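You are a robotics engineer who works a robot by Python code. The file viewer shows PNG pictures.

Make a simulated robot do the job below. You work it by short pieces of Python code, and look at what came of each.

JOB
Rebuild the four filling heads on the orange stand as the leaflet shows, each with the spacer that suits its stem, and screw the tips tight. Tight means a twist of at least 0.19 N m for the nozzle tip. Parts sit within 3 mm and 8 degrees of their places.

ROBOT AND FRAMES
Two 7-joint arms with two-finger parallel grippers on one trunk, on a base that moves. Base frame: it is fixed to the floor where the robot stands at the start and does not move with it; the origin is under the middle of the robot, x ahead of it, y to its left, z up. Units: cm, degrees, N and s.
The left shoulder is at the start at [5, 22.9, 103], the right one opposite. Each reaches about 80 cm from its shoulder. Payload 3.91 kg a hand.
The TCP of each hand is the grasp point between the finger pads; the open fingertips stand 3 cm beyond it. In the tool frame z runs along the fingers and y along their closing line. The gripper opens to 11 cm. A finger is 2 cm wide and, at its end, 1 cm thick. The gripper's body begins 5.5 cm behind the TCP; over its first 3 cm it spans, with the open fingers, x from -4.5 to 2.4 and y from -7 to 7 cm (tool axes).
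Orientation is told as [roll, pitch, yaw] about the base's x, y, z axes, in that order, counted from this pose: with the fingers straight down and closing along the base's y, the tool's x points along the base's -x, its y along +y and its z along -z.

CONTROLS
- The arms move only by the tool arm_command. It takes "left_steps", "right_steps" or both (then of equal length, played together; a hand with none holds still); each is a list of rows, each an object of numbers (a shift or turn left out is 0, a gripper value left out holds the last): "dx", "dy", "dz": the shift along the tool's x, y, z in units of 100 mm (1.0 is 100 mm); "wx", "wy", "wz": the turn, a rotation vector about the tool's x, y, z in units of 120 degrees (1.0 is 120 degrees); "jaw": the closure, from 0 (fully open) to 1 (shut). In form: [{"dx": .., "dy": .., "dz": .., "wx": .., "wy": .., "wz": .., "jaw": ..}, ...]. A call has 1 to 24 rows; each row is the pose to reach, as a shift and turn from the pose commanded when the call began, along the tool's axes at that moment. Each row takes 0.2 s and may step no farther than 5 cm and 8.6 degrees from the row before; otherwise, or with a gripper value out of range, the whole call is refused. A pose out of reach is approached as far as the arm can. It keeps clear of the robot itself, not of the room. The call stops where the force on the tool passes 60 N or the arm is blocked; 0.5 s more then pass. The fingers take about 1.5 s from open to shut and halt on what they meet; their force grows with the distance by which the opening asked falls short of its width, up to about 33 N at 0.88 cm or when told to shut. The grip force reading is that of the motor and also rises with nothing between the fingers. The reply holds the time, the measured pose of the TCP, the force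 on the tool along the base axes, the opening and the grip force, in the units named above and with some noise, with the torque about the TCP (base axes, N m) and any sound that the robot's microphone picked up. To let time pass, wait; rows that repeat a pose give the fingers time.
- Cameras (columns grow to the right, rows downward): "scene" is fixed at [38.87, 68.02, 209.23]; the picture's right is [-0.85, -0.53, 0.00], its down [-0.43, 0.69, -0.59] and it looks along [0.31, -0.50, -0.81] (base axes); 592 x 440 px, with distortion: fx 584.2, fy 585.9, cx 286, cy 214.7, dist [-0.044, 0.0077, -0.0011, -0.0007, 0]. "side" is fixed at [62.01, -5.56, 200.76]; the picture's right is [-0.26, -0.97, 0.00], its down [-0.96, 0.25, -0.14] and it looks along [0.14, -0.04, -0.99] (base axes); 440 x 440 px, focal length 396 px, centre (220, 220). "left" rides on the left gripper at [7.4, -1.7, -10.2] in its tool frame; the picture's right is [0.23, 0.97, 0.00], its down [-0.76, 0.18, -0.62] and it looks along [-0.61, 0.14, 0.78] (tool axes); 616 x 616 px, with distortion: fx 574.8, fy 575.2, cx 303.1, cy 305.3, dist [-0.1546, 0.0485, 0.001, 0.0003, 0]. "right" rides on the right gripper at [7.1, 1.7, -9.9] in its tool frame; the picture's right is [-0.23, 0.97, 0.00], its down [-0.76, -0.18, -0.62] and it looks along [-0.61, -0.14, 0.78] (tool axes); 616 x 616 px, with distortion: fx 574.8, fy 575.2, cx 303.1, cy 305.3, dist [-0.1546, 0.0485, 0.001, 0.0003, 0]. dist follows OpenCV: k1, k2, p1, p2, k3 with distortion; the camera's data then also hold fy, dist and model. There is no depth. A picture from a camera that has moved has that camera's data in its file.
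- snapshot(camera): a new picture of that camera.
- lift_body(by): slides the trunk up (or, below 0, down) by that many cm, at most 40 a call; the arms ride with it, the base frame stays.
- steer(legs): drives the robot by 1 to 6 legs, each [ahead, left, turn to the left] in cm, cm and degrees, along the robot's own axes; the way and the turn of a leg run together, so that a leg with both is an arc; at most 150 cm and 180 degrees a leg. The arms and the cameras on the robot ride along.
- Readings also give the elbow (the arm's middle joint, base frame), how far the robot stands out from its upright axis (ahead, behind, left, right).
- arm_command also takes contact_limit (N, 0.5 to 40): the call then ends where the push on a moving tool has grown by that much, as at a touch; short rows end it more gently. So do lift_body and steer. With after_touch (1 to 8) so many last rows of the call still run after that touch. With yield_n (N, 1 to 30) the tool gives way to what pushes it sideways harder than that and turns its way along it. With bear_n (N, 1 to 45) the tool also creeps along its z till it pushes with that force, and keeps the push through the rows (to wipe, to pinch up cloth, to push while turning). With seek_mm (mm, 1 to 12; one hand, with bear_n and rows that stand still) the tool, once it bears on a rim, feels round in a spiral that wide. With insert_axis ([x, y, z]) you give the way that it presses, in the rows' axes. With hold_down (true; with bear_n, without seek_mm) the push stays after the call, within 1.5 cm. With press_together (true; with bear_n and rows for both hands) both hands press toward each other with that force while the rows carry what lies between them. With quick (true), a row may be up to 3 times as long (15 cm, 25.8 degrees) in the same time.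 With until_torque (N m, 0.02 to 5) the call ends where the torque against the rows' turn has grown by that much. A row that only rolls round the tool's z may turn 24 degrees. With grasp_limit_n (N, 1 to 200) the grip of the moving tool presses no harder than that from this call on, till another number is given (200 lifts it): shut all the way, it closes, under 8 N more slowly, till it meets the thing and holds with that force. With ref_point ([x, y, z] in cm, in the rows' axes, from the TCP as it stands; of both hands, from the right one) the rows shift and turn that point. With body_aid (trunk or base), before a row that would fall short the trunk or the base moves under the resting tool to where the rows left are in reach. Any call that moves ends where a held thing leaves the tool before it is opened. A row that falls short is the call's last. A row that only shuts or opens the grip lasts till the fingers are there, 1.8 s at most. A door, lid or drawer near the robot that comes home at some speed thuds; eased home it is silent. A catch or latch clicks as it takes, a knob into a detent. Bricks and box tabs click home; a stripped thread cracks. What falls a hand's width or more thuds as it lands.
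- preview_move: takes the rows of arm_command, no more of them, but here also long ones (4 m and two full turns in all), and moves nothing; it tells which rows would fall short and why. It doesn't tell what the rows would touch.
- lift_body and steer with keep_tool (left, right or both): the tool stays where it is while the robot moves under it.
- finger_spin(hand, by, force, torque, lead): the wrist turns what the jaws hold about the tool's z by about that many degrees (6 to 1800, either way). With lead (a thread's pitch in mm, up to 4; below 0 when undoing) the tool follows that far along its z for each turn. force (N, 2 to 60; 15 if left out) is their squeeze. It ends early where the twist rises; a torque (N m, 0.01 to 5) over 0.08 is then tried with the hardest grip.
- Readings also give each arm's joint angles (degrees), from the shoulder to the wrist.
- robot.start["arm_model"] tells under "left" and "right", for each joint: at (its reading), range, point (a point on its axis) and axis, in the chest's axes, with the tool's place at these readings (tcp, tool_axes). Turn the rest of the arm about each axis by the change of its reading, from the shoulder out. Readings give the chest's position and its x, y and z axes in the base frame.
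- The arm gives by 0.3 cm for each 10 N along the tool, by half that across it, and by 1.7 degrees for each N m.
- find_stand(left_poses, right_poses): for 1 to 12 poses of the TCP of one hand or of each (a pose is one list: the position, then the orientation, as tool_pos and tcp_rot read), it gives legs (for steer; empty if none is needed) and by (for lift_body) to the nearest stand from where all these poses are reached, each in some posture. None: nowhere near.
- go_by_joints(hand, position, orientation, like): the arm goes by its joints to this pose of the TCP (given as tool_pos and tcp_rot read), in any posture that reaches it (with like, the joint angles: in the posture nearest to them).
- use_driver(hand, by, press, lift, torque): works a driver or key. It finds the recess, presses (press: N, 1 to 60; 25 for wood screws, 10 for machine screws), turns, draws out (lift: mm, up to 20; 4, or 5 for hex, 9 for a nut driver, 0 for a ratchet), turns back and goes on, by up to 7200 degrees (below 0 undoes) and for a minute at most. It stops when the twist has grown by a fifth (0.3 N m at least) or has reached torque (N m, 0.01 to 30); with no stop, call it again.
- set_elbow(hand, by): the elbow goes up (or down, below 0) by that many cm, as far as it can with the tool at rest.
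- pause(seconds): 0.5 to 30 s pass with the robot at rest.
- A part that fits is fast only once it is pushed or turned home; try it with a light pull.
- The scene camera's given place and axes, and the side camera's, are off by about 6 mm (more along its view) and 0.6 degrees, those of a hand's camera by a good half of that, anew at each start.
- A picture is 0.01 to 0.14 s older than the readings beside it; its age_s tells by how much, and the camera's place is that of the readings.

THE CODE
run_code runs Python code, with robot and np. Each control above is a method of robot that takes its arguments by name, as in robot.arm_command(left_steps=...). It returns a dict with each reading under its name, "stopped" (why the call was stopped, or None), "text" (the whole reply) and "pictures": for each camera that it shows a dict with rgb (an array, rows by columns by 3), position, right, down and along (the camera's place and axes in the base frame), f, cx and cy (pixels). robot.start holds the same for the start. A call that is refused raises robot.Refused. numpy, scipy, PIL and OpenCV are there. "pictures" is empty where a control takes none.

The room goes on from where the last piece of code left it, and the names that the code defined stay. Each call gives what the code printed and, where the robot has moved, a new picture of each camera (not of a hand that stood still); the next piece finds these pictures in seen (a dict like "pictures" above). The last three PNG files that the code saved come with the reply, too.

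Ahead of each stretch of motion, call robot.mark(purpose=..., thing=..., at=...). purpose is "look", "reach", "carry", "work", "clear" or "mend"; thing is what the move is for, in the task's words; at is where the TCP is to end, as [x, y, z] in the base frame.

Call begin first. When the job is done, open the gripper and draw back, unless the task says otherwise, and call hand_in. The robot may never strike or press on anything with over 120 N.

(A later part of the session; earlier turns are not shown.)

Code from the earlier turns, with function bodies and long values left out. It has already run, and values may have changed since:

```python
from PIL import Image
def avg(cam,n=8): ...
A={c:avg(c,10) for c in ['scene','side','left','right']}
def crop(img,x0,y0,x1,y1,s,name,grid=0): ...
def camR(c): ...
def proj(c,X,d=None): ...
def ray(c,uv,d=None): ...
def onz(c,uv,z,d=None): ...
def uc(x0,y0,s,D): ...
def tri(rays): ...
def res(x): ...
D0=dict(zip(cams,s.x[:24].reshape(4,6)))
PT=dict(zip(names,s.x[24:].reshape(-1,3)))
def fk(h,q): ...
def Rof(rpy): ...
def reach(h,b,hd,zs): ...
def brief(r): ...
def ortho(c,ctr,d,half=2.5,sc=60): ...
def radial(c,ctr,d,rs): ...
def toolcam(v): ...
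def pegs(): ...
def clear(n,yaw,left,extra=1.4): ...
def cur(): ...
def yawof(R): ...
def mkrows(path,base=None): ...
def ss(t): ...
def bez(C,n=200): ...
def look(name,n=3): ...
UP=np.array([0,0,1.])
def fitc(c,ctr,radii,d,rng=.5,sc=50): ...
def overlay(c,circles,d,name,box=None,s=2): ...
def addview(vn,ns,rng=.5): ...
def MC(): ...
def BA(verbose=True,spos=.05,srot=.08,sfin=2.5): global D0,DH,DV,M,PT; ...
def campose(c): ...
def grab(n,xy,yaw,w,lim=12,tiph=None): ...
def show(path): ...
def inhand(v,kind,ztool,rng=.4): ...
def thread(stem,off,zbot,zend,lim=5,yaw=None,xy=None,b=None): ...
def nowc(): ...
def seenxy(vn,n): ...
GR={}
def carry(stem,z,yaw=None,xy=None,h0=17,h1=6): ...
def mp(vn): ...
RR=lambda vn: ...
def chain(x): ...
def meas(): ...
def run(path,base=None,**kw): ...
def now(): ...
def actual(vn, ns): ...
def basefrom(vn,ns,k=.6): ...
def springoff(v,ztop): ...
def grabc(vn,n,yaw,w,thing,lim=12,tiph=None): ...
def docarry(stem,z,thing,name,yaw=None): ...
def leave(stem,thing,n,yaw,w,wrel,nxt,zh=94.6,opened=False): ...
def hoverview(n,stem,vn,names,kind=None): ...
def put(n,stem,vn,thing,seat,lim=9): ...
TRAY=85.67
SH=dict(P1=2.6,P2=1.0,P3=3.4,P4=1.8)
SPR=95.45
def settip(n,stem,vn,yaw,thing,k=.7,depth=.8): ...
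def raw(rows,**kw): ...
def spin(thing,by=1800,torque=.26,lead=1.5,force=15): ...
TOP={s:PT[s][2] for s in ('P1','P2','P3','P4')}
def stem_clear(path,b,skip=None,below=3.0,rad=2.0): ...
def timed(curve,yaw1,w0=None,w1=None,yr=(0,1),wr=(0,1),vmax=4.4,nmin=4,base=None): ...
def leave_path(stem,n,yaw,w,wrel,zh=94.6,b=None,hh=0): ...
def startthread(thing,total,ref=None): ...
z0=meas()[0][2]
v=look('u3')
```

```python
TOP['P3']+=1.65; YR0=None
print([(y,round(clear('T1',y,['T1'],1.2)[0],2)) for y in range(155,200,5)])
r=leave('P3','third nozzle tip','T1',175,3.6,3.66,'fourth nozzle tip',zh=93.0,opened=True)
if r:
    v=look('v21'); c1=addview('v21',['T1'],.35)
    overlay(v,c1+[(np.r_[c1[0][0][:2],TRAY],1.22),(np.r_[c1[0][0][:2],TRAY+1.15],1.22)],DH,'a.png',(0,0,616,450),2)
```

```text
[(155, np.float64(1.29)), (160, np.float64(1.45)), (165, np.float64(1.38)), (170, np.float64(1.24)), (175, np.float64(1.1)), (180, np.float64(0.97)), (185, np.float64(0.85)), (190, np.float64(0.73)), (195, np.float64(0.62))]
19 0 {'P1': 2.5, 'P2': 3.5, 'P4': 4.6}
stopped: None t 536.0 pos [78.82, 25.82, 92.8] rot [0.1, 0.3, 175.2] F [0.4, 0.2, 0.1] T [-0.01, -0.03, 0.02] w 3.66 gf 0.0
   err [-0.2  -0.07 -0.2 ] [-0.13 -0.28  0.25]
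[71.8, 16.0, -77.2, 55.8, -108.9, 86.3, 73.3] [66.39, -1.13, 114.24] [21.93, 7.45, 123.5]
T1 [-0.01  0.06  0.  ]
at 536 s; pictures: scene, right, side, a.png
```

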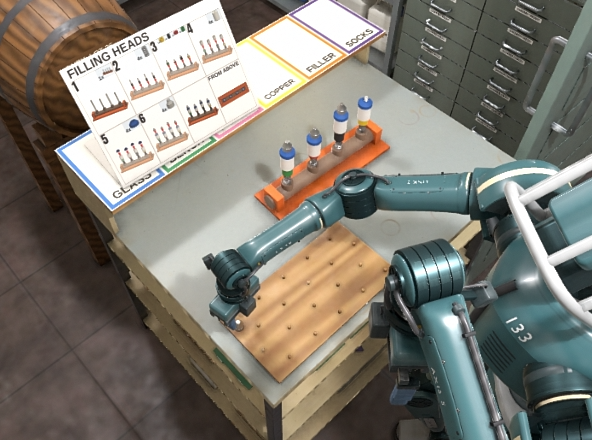

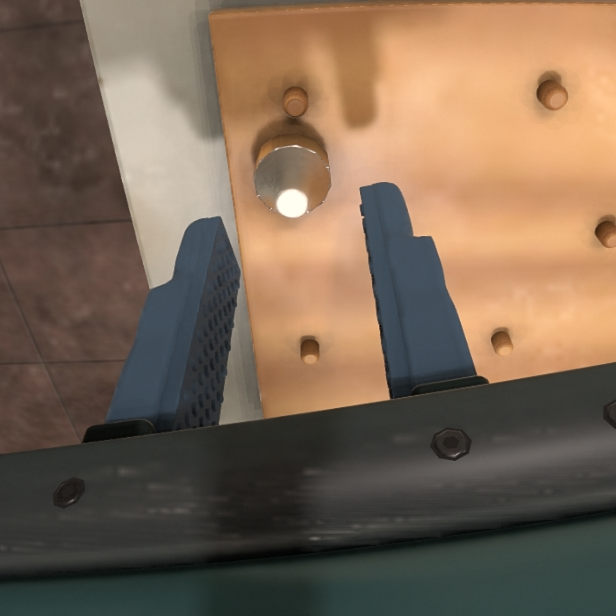

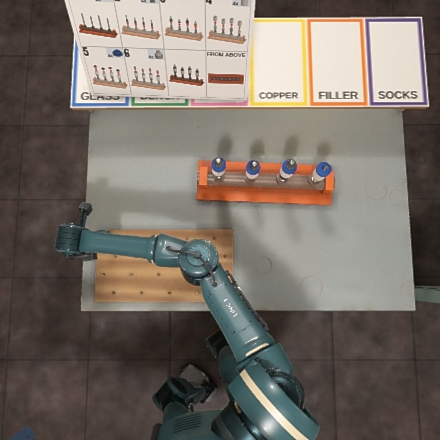

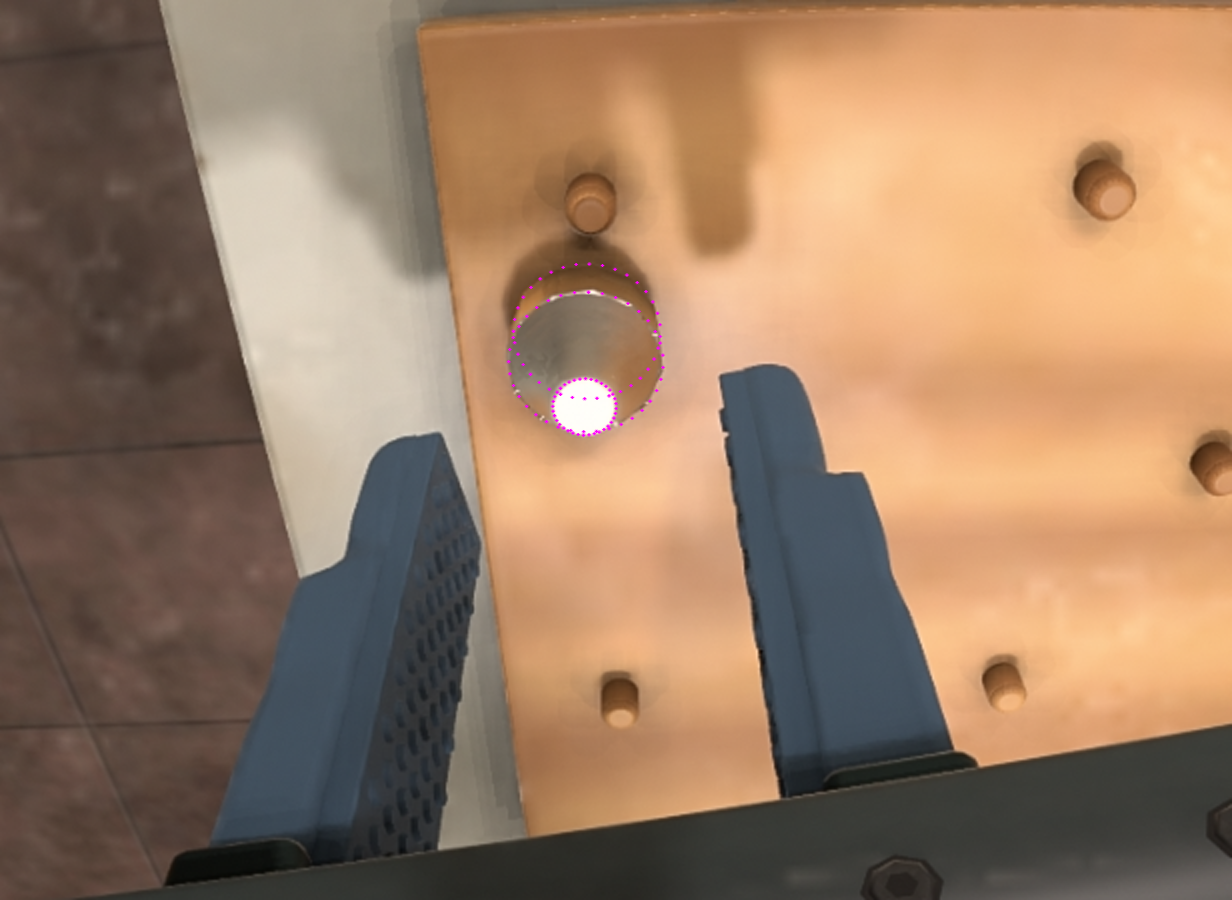

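```python
r=grabc('v21','T1',175,3.6,'fourth nozzle tip',lim=20,tiph=.28)
if r['stopped'] is None and 2.0<r['right_grip_width']<2.6:
    v=docarry('P4',PT['P4'][2]+GR['T1']['zbot']+3.7,'fourth nozzle tip','hT1',yaw=-37)
    if v is not None: hoverview('T1','P4','hT1',['P4'])
```

```text
actual-cmd [-0.06 -0.05 -0.12]
stopped: None t 537.9 pos [79.03, 25.86, 88.88] rot [-0.2, 0.0, 175.1] F [-0.6, 0.2, -0.2] T [0.04, 0.0, -0.01] w 2.42 gf 17.9
   err [-0.09 -0.02 -0.13] [ 0.17 -0.02  0.08]
aim [79.072 25.921 88.95 ] got [79.013 25.936 88.896]
{'ztop': np.float64(0.668382855791009), 'zbot': np.float64(3.244079935010319)}
23 3 {'P1': 5.2, 'P2': 6.6, 'P3': 2.5}
stopped: None t 542.9 pos [81.38, -37.34, 111.42] rot [0.0, 0.1, -37.0] F [0.5, 0.1, -0.6] T [0.0, 0.01, 0.0] w 2.42 gf 18.2
   err [ 0.08  0.08 -0.  ] [0.12 0.15 0.03]
[85.7, 96.1, -73.0, 70.4, -93.9, 102.4, -139.0] [51.82, -37.49, 124.35] [21.92, 7.48, 123.56]
P4 [0.08  0.022 0.   ]
in hand [-0.012 -0.004  0.668]
at 543 s; pictures: scene, right, side, a.png, b.png
```

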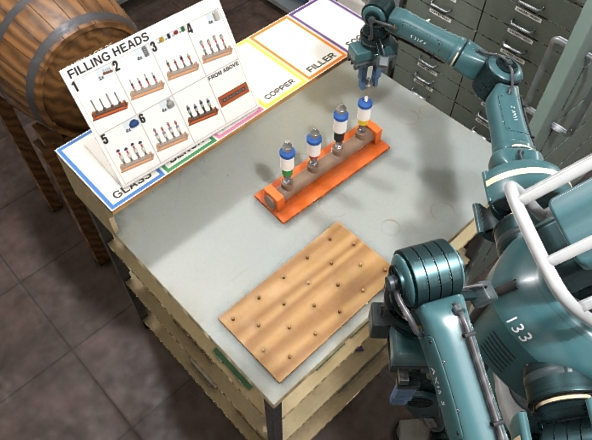

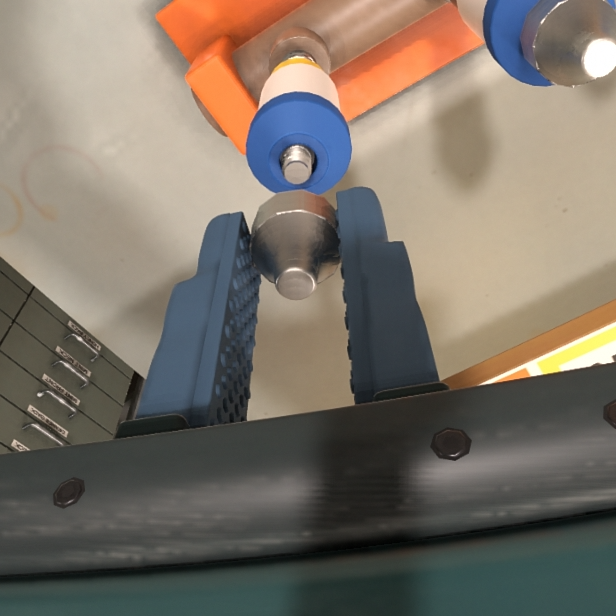

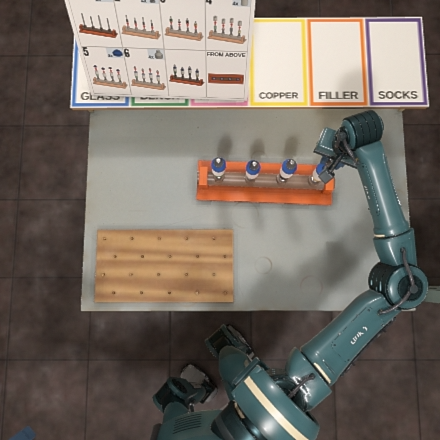

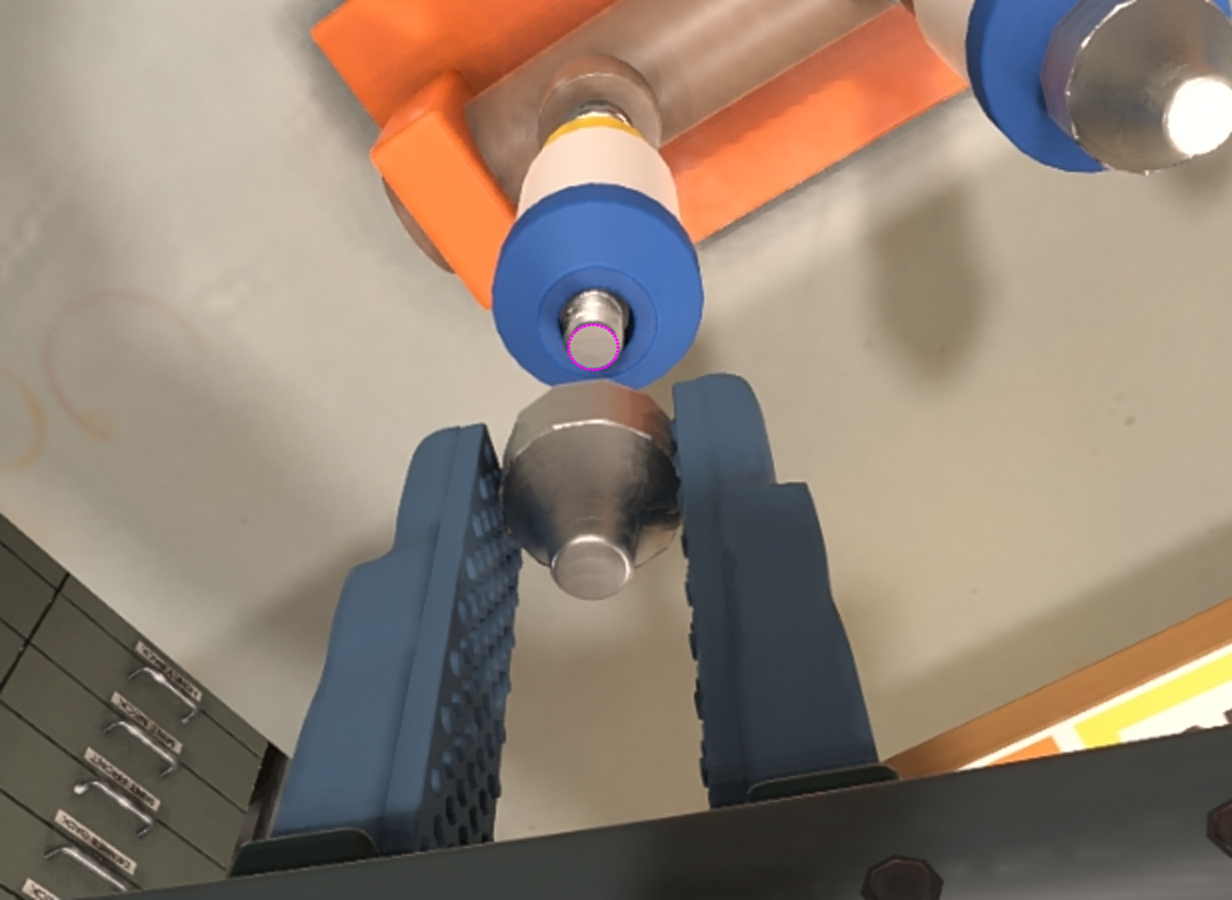

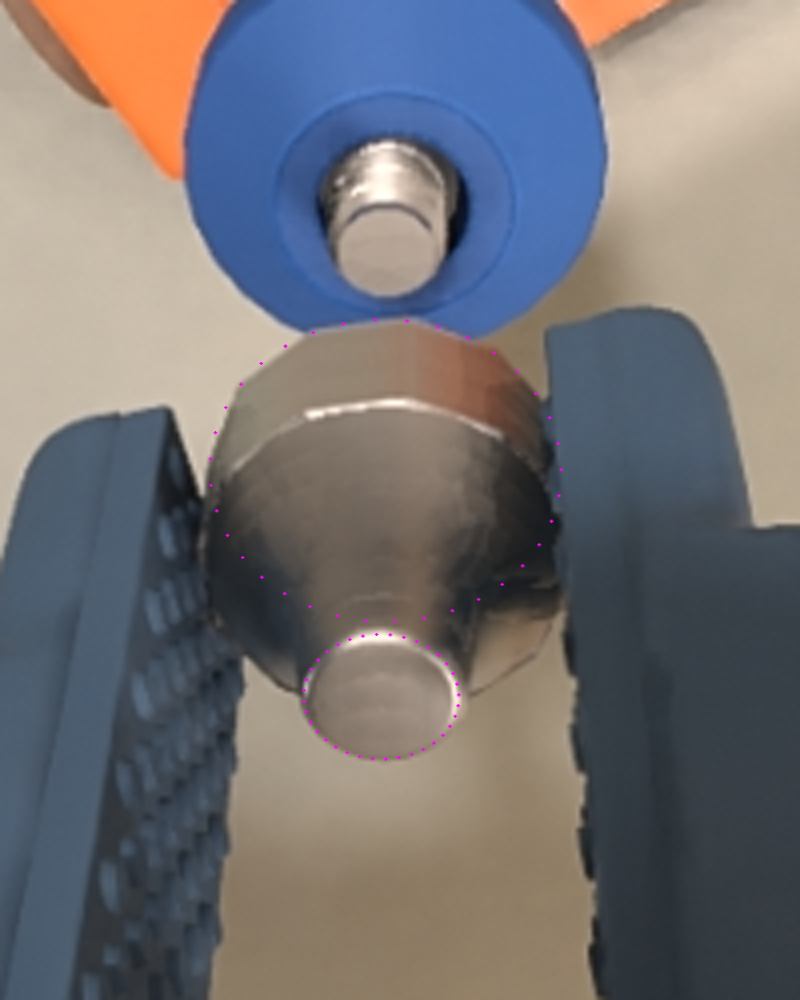

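```python
r=settip('T1','P4','hT1',-37,'fourth nozzle tip',k=.6)
```

```text
actual-cmd [-0.02  0.05 -0.01]
target [ 81.291 -37.394] rim z 107.69670214990873 13
stopped: stopped in row 13 (right hand): the force on the tool changed by as much as was asked; the commanded pose now lies on the row's line, as far along as the tool got t 546.5 pos [81.25, -37.47, 107.37] rot [0.1, 0.2, -37.2] F [1.5, 0.8, -0.3] T [0.03, -0.03, 0.04] w 2.42 gf 17.2
  > stopped in row 13 (right hand): the force on the tool changed by as much as was asked; the commanded pose now lies on the row's line, as far along as the tool got
sunk 0.35690581358309714 xy err [-0.018 -0.035]
at 546 s; pictures: scene, right, side, a.png
```

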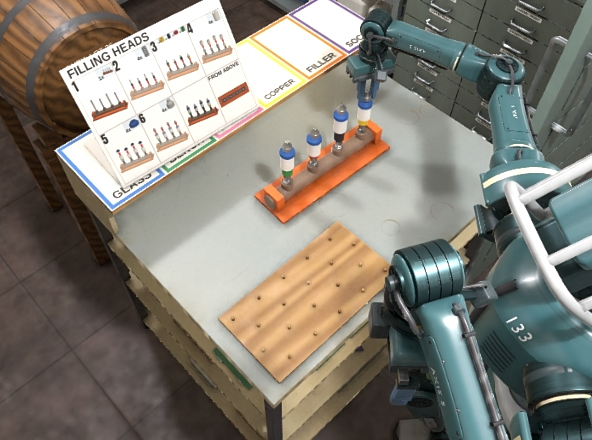

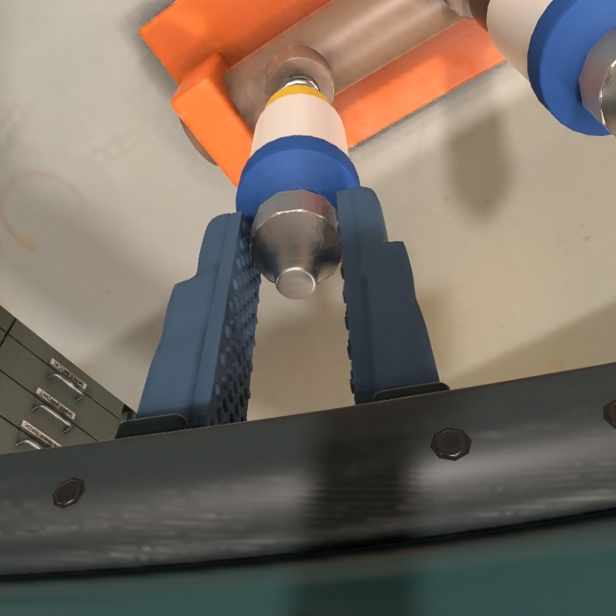

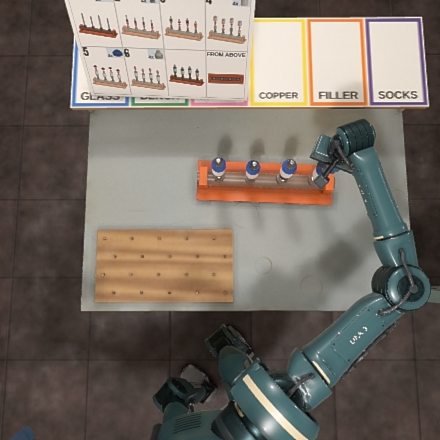

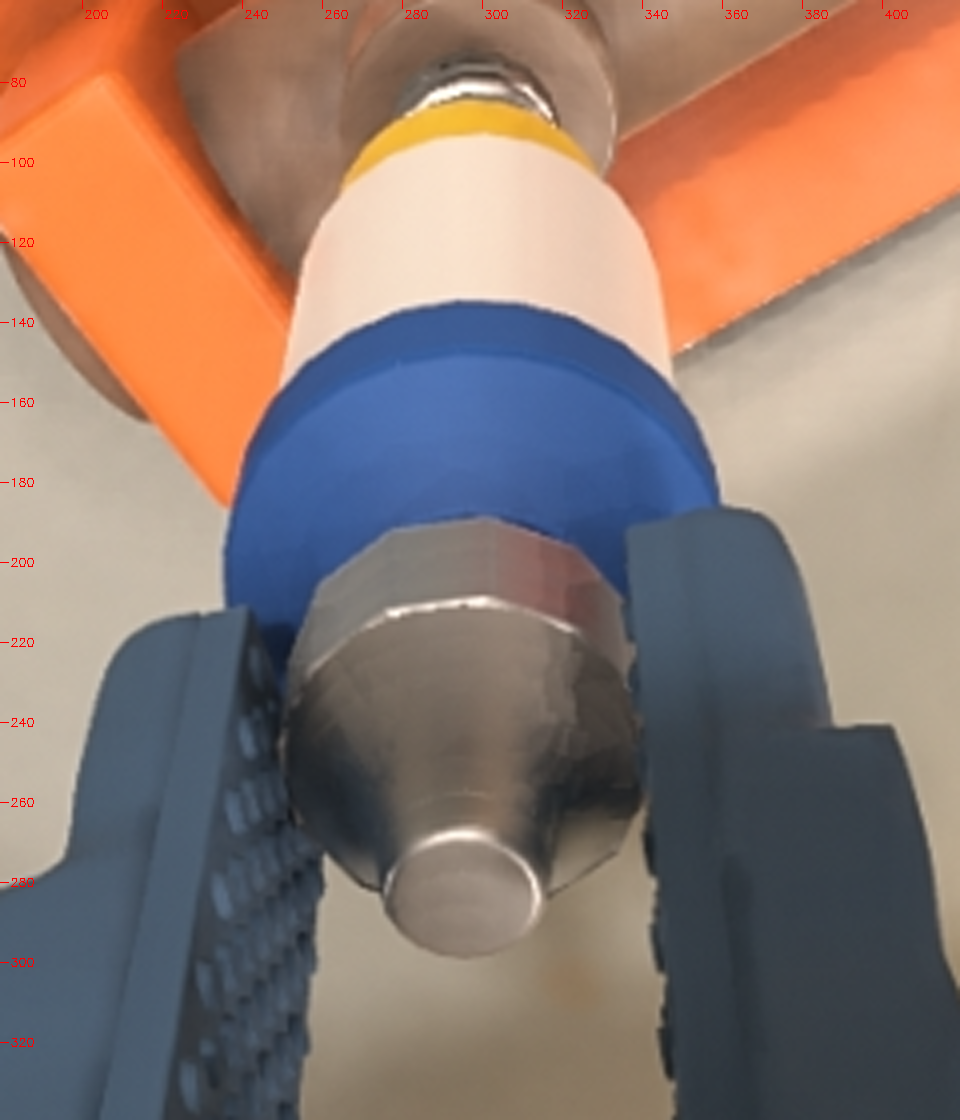

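```python
z0=meas()[0][2]
r=startthread('fourth nozzle tip',288); print('advance',z0-meas()[0][2])
v=look('t4'); crop(v['rgb'],180,60,420,340,3,'b.png',20)
if r['stopped'] is None:
    r=spin('fourth nozzle tip')
    v=look('u4'); crop(v['rgb'],180,60,420,340,4,'a.png',20)
```

```text
stopped: None t 550.0 pos [81.39, -37.47, 107.02] rot [-0.3, -0.1, 34.8] F [3.8, 1.1, 2.7] T [0.02, -0.03, 0.01] w 2.42 gf 17.3
  > right joints allow a turn about the tool's z of: [20.0, -320.0]
   at [ 81.378 -37.413 107.152] [65.5, 98.6, -65.8, 72.4, -86.8, 90.8, 149.7]
advance 0.18730595015640006
stopped: the twist at the wrist rose to the torque asked for t 614.4 pos [81.38, -37.46, 106.83] rot [0.0, -0.6, 108.4] F [-0.2, -0.2, 1.3] T [-0.02, 0.0, -0.01] w 3.76 gf 0.0
  > fingers rolled: 822.0
  > strokes: 7
  > stopped: the twist at the wrist rose to the torque asked for
   at [ 81.342 -37.37  106.836] advance 0.3167805741182974 [15.9, 107.6, -37.3, 71.6, -66.3, 76.9, 72.3]
at 614 s; pictures: scene, right, side, b.png, a.png
```

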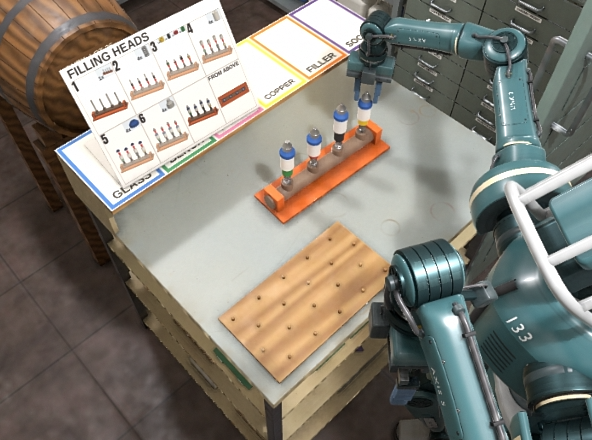

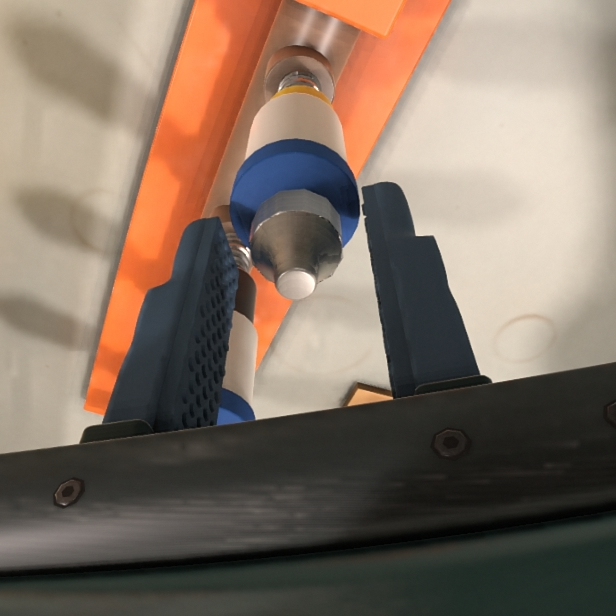

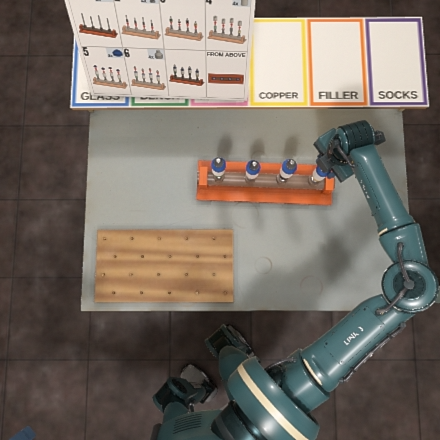

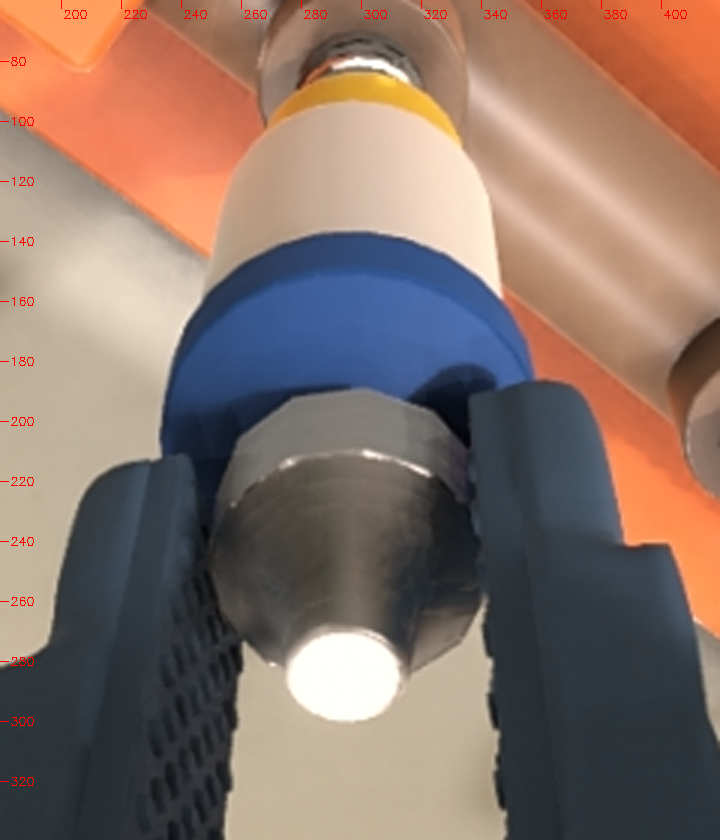

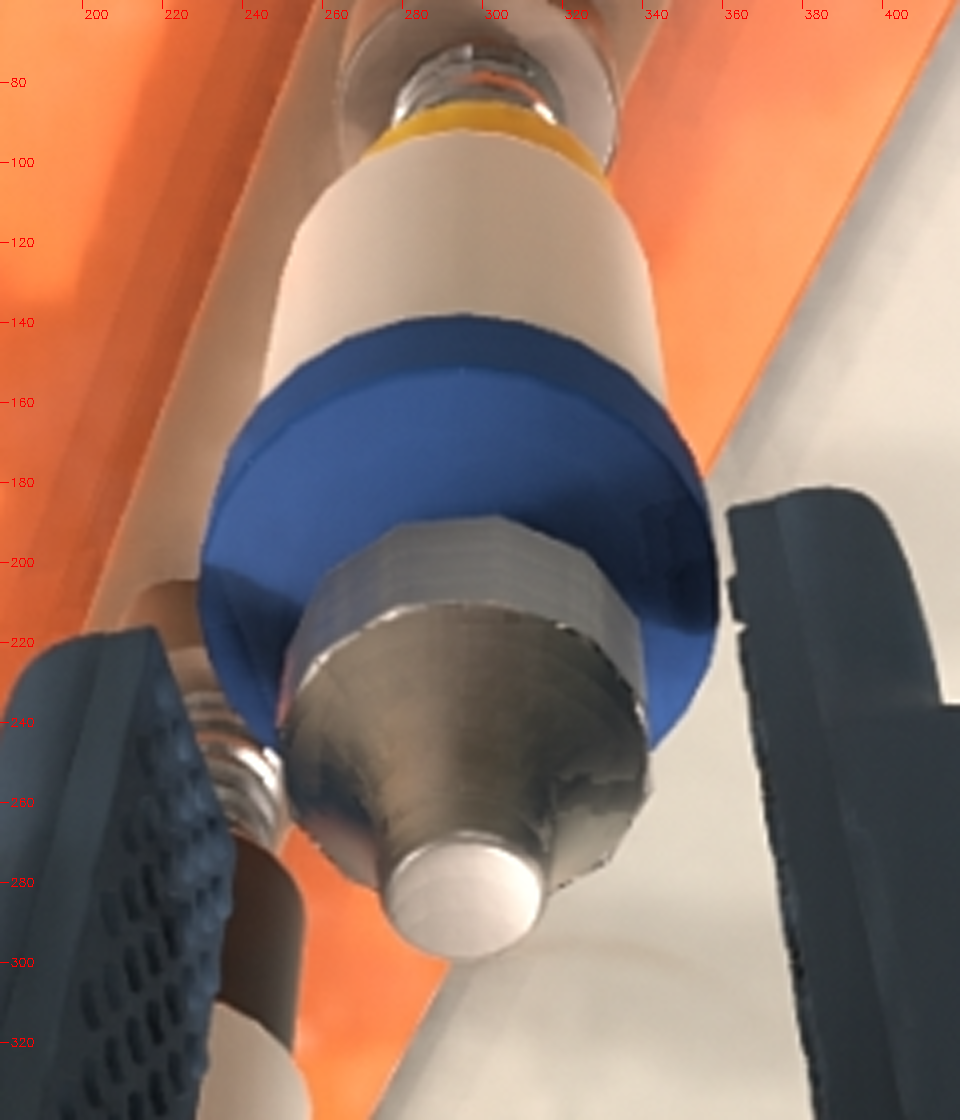

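```python
b=now(); p0=b[0]; p1=np.array([66.,-30,116])
a=p0+UP*2.5
curve=np.vstack([np.linspace(p0,a,20)[:-1],bez([a,a+UP*6,p1+[6,-3,.5],p1])])
path=timed(curve,yawof(b[1]),3.76,11,wr=(.25,.9),base=b)
pv=robot.preview_move(right_steps=mkrows(path,b))['text']; print(pv)
if 'every row is in reach' in pv:
    robot.mark(purpose='clear',thing='fourth nozzle tip',at=[*map(float,p1)])
    r=run(path,b); print(r['right_elbow'])
sc=avg('scene',10); sd=avg('side',10)
crop(sc['rgb'],245,80,400,230,7,'a.png')
# expected stack against the picture
cc=[]
for s in SH:
    z=SPR+SH[s]; xy=PT[s][:2]
    cc+=[(np.r_[xy,z+4.5+1.8+2.58],.47),(np.r_[xy,z+4.5],1.89)]
overlay(sc,cc,D0['scene'],'b.png',(265,80,385,180),9)
d=np.abs(sc['rgb'].astype(int)-A['scene']['rgb'].astype(int)).sum(2); Image.fromarray(np.clip(d,0,255).astype(np.uint8)).resize((1184,880)).save('c.png')
```

```text
every row is in reach
stopped: None t 617.6 pos [65.92, -30.05, 116.05] rot [-0.4, 0.1, 108.4] F [0.1, 0.4, -0.2] T [-0.01, -0.01, -0.01] w 10.97 gf 0.1
   err [-0.06  0.03 -0.02] [ 0.04 -0.32 -0.04]
[36.7, -36.23, 140.21]
at 618 s; pictures: scene, right, side, a.png, b.png, c.png
```

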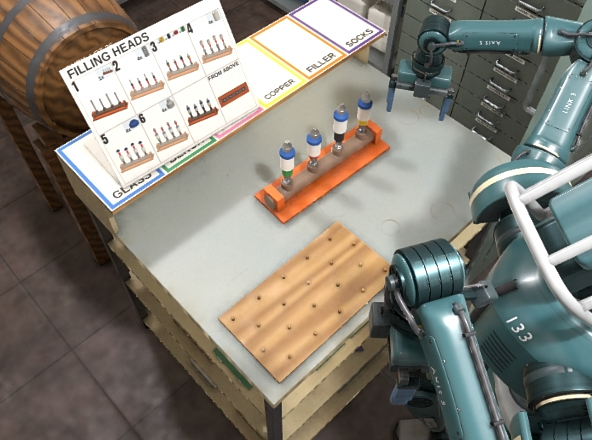

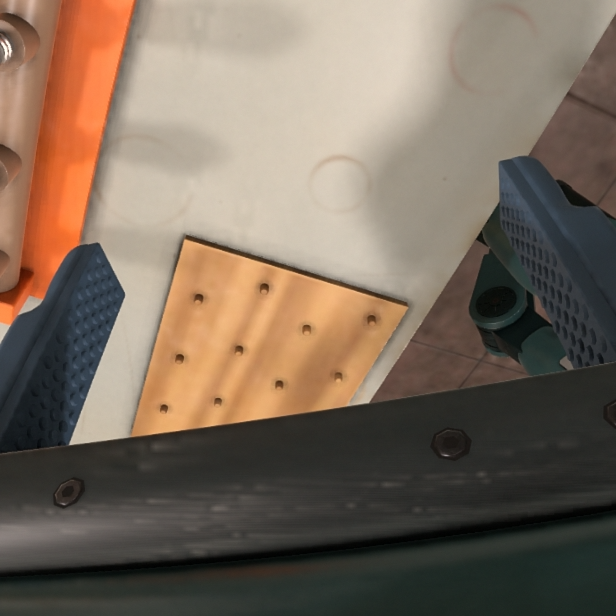

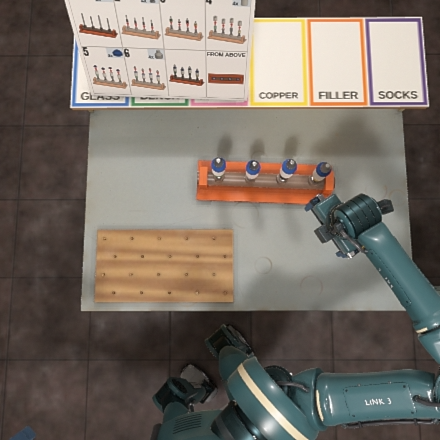

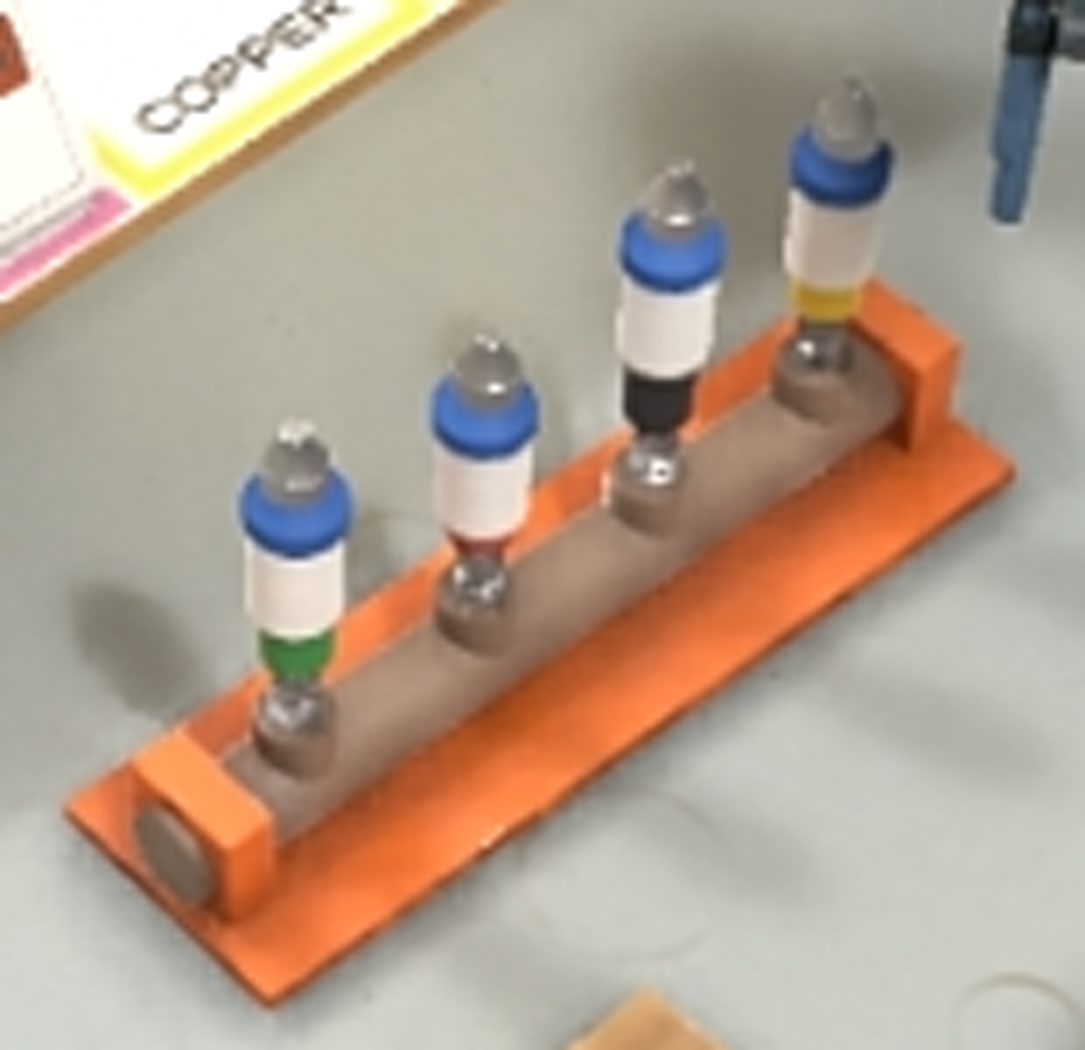

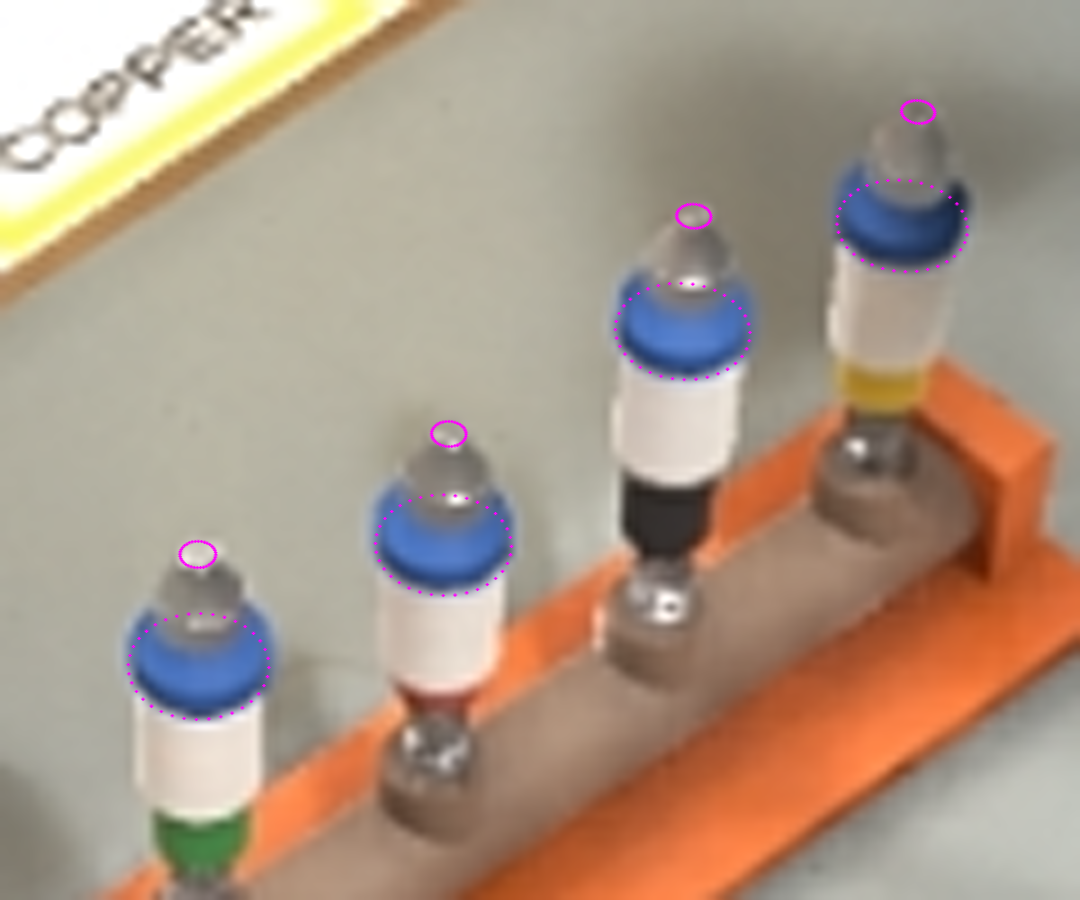

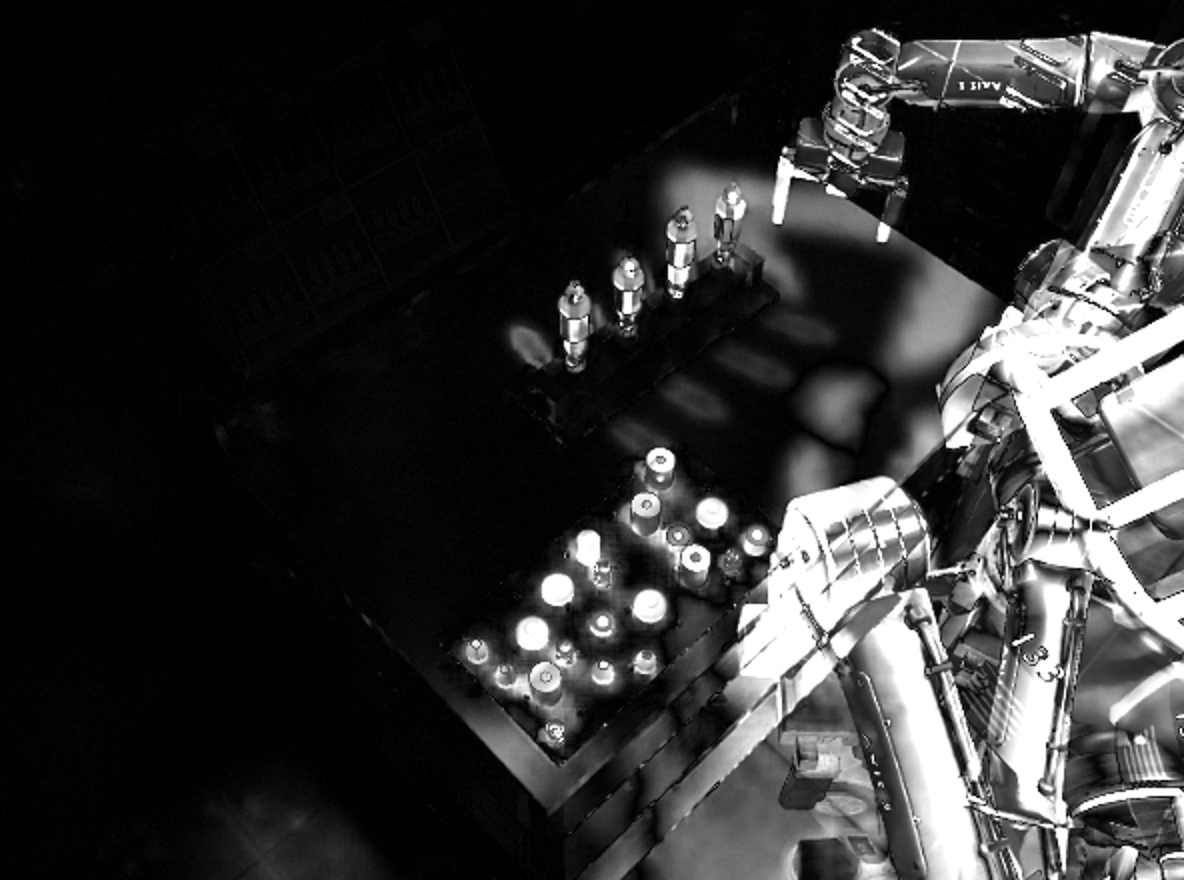

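Request:
hand_in()

```text
Handed in.
```

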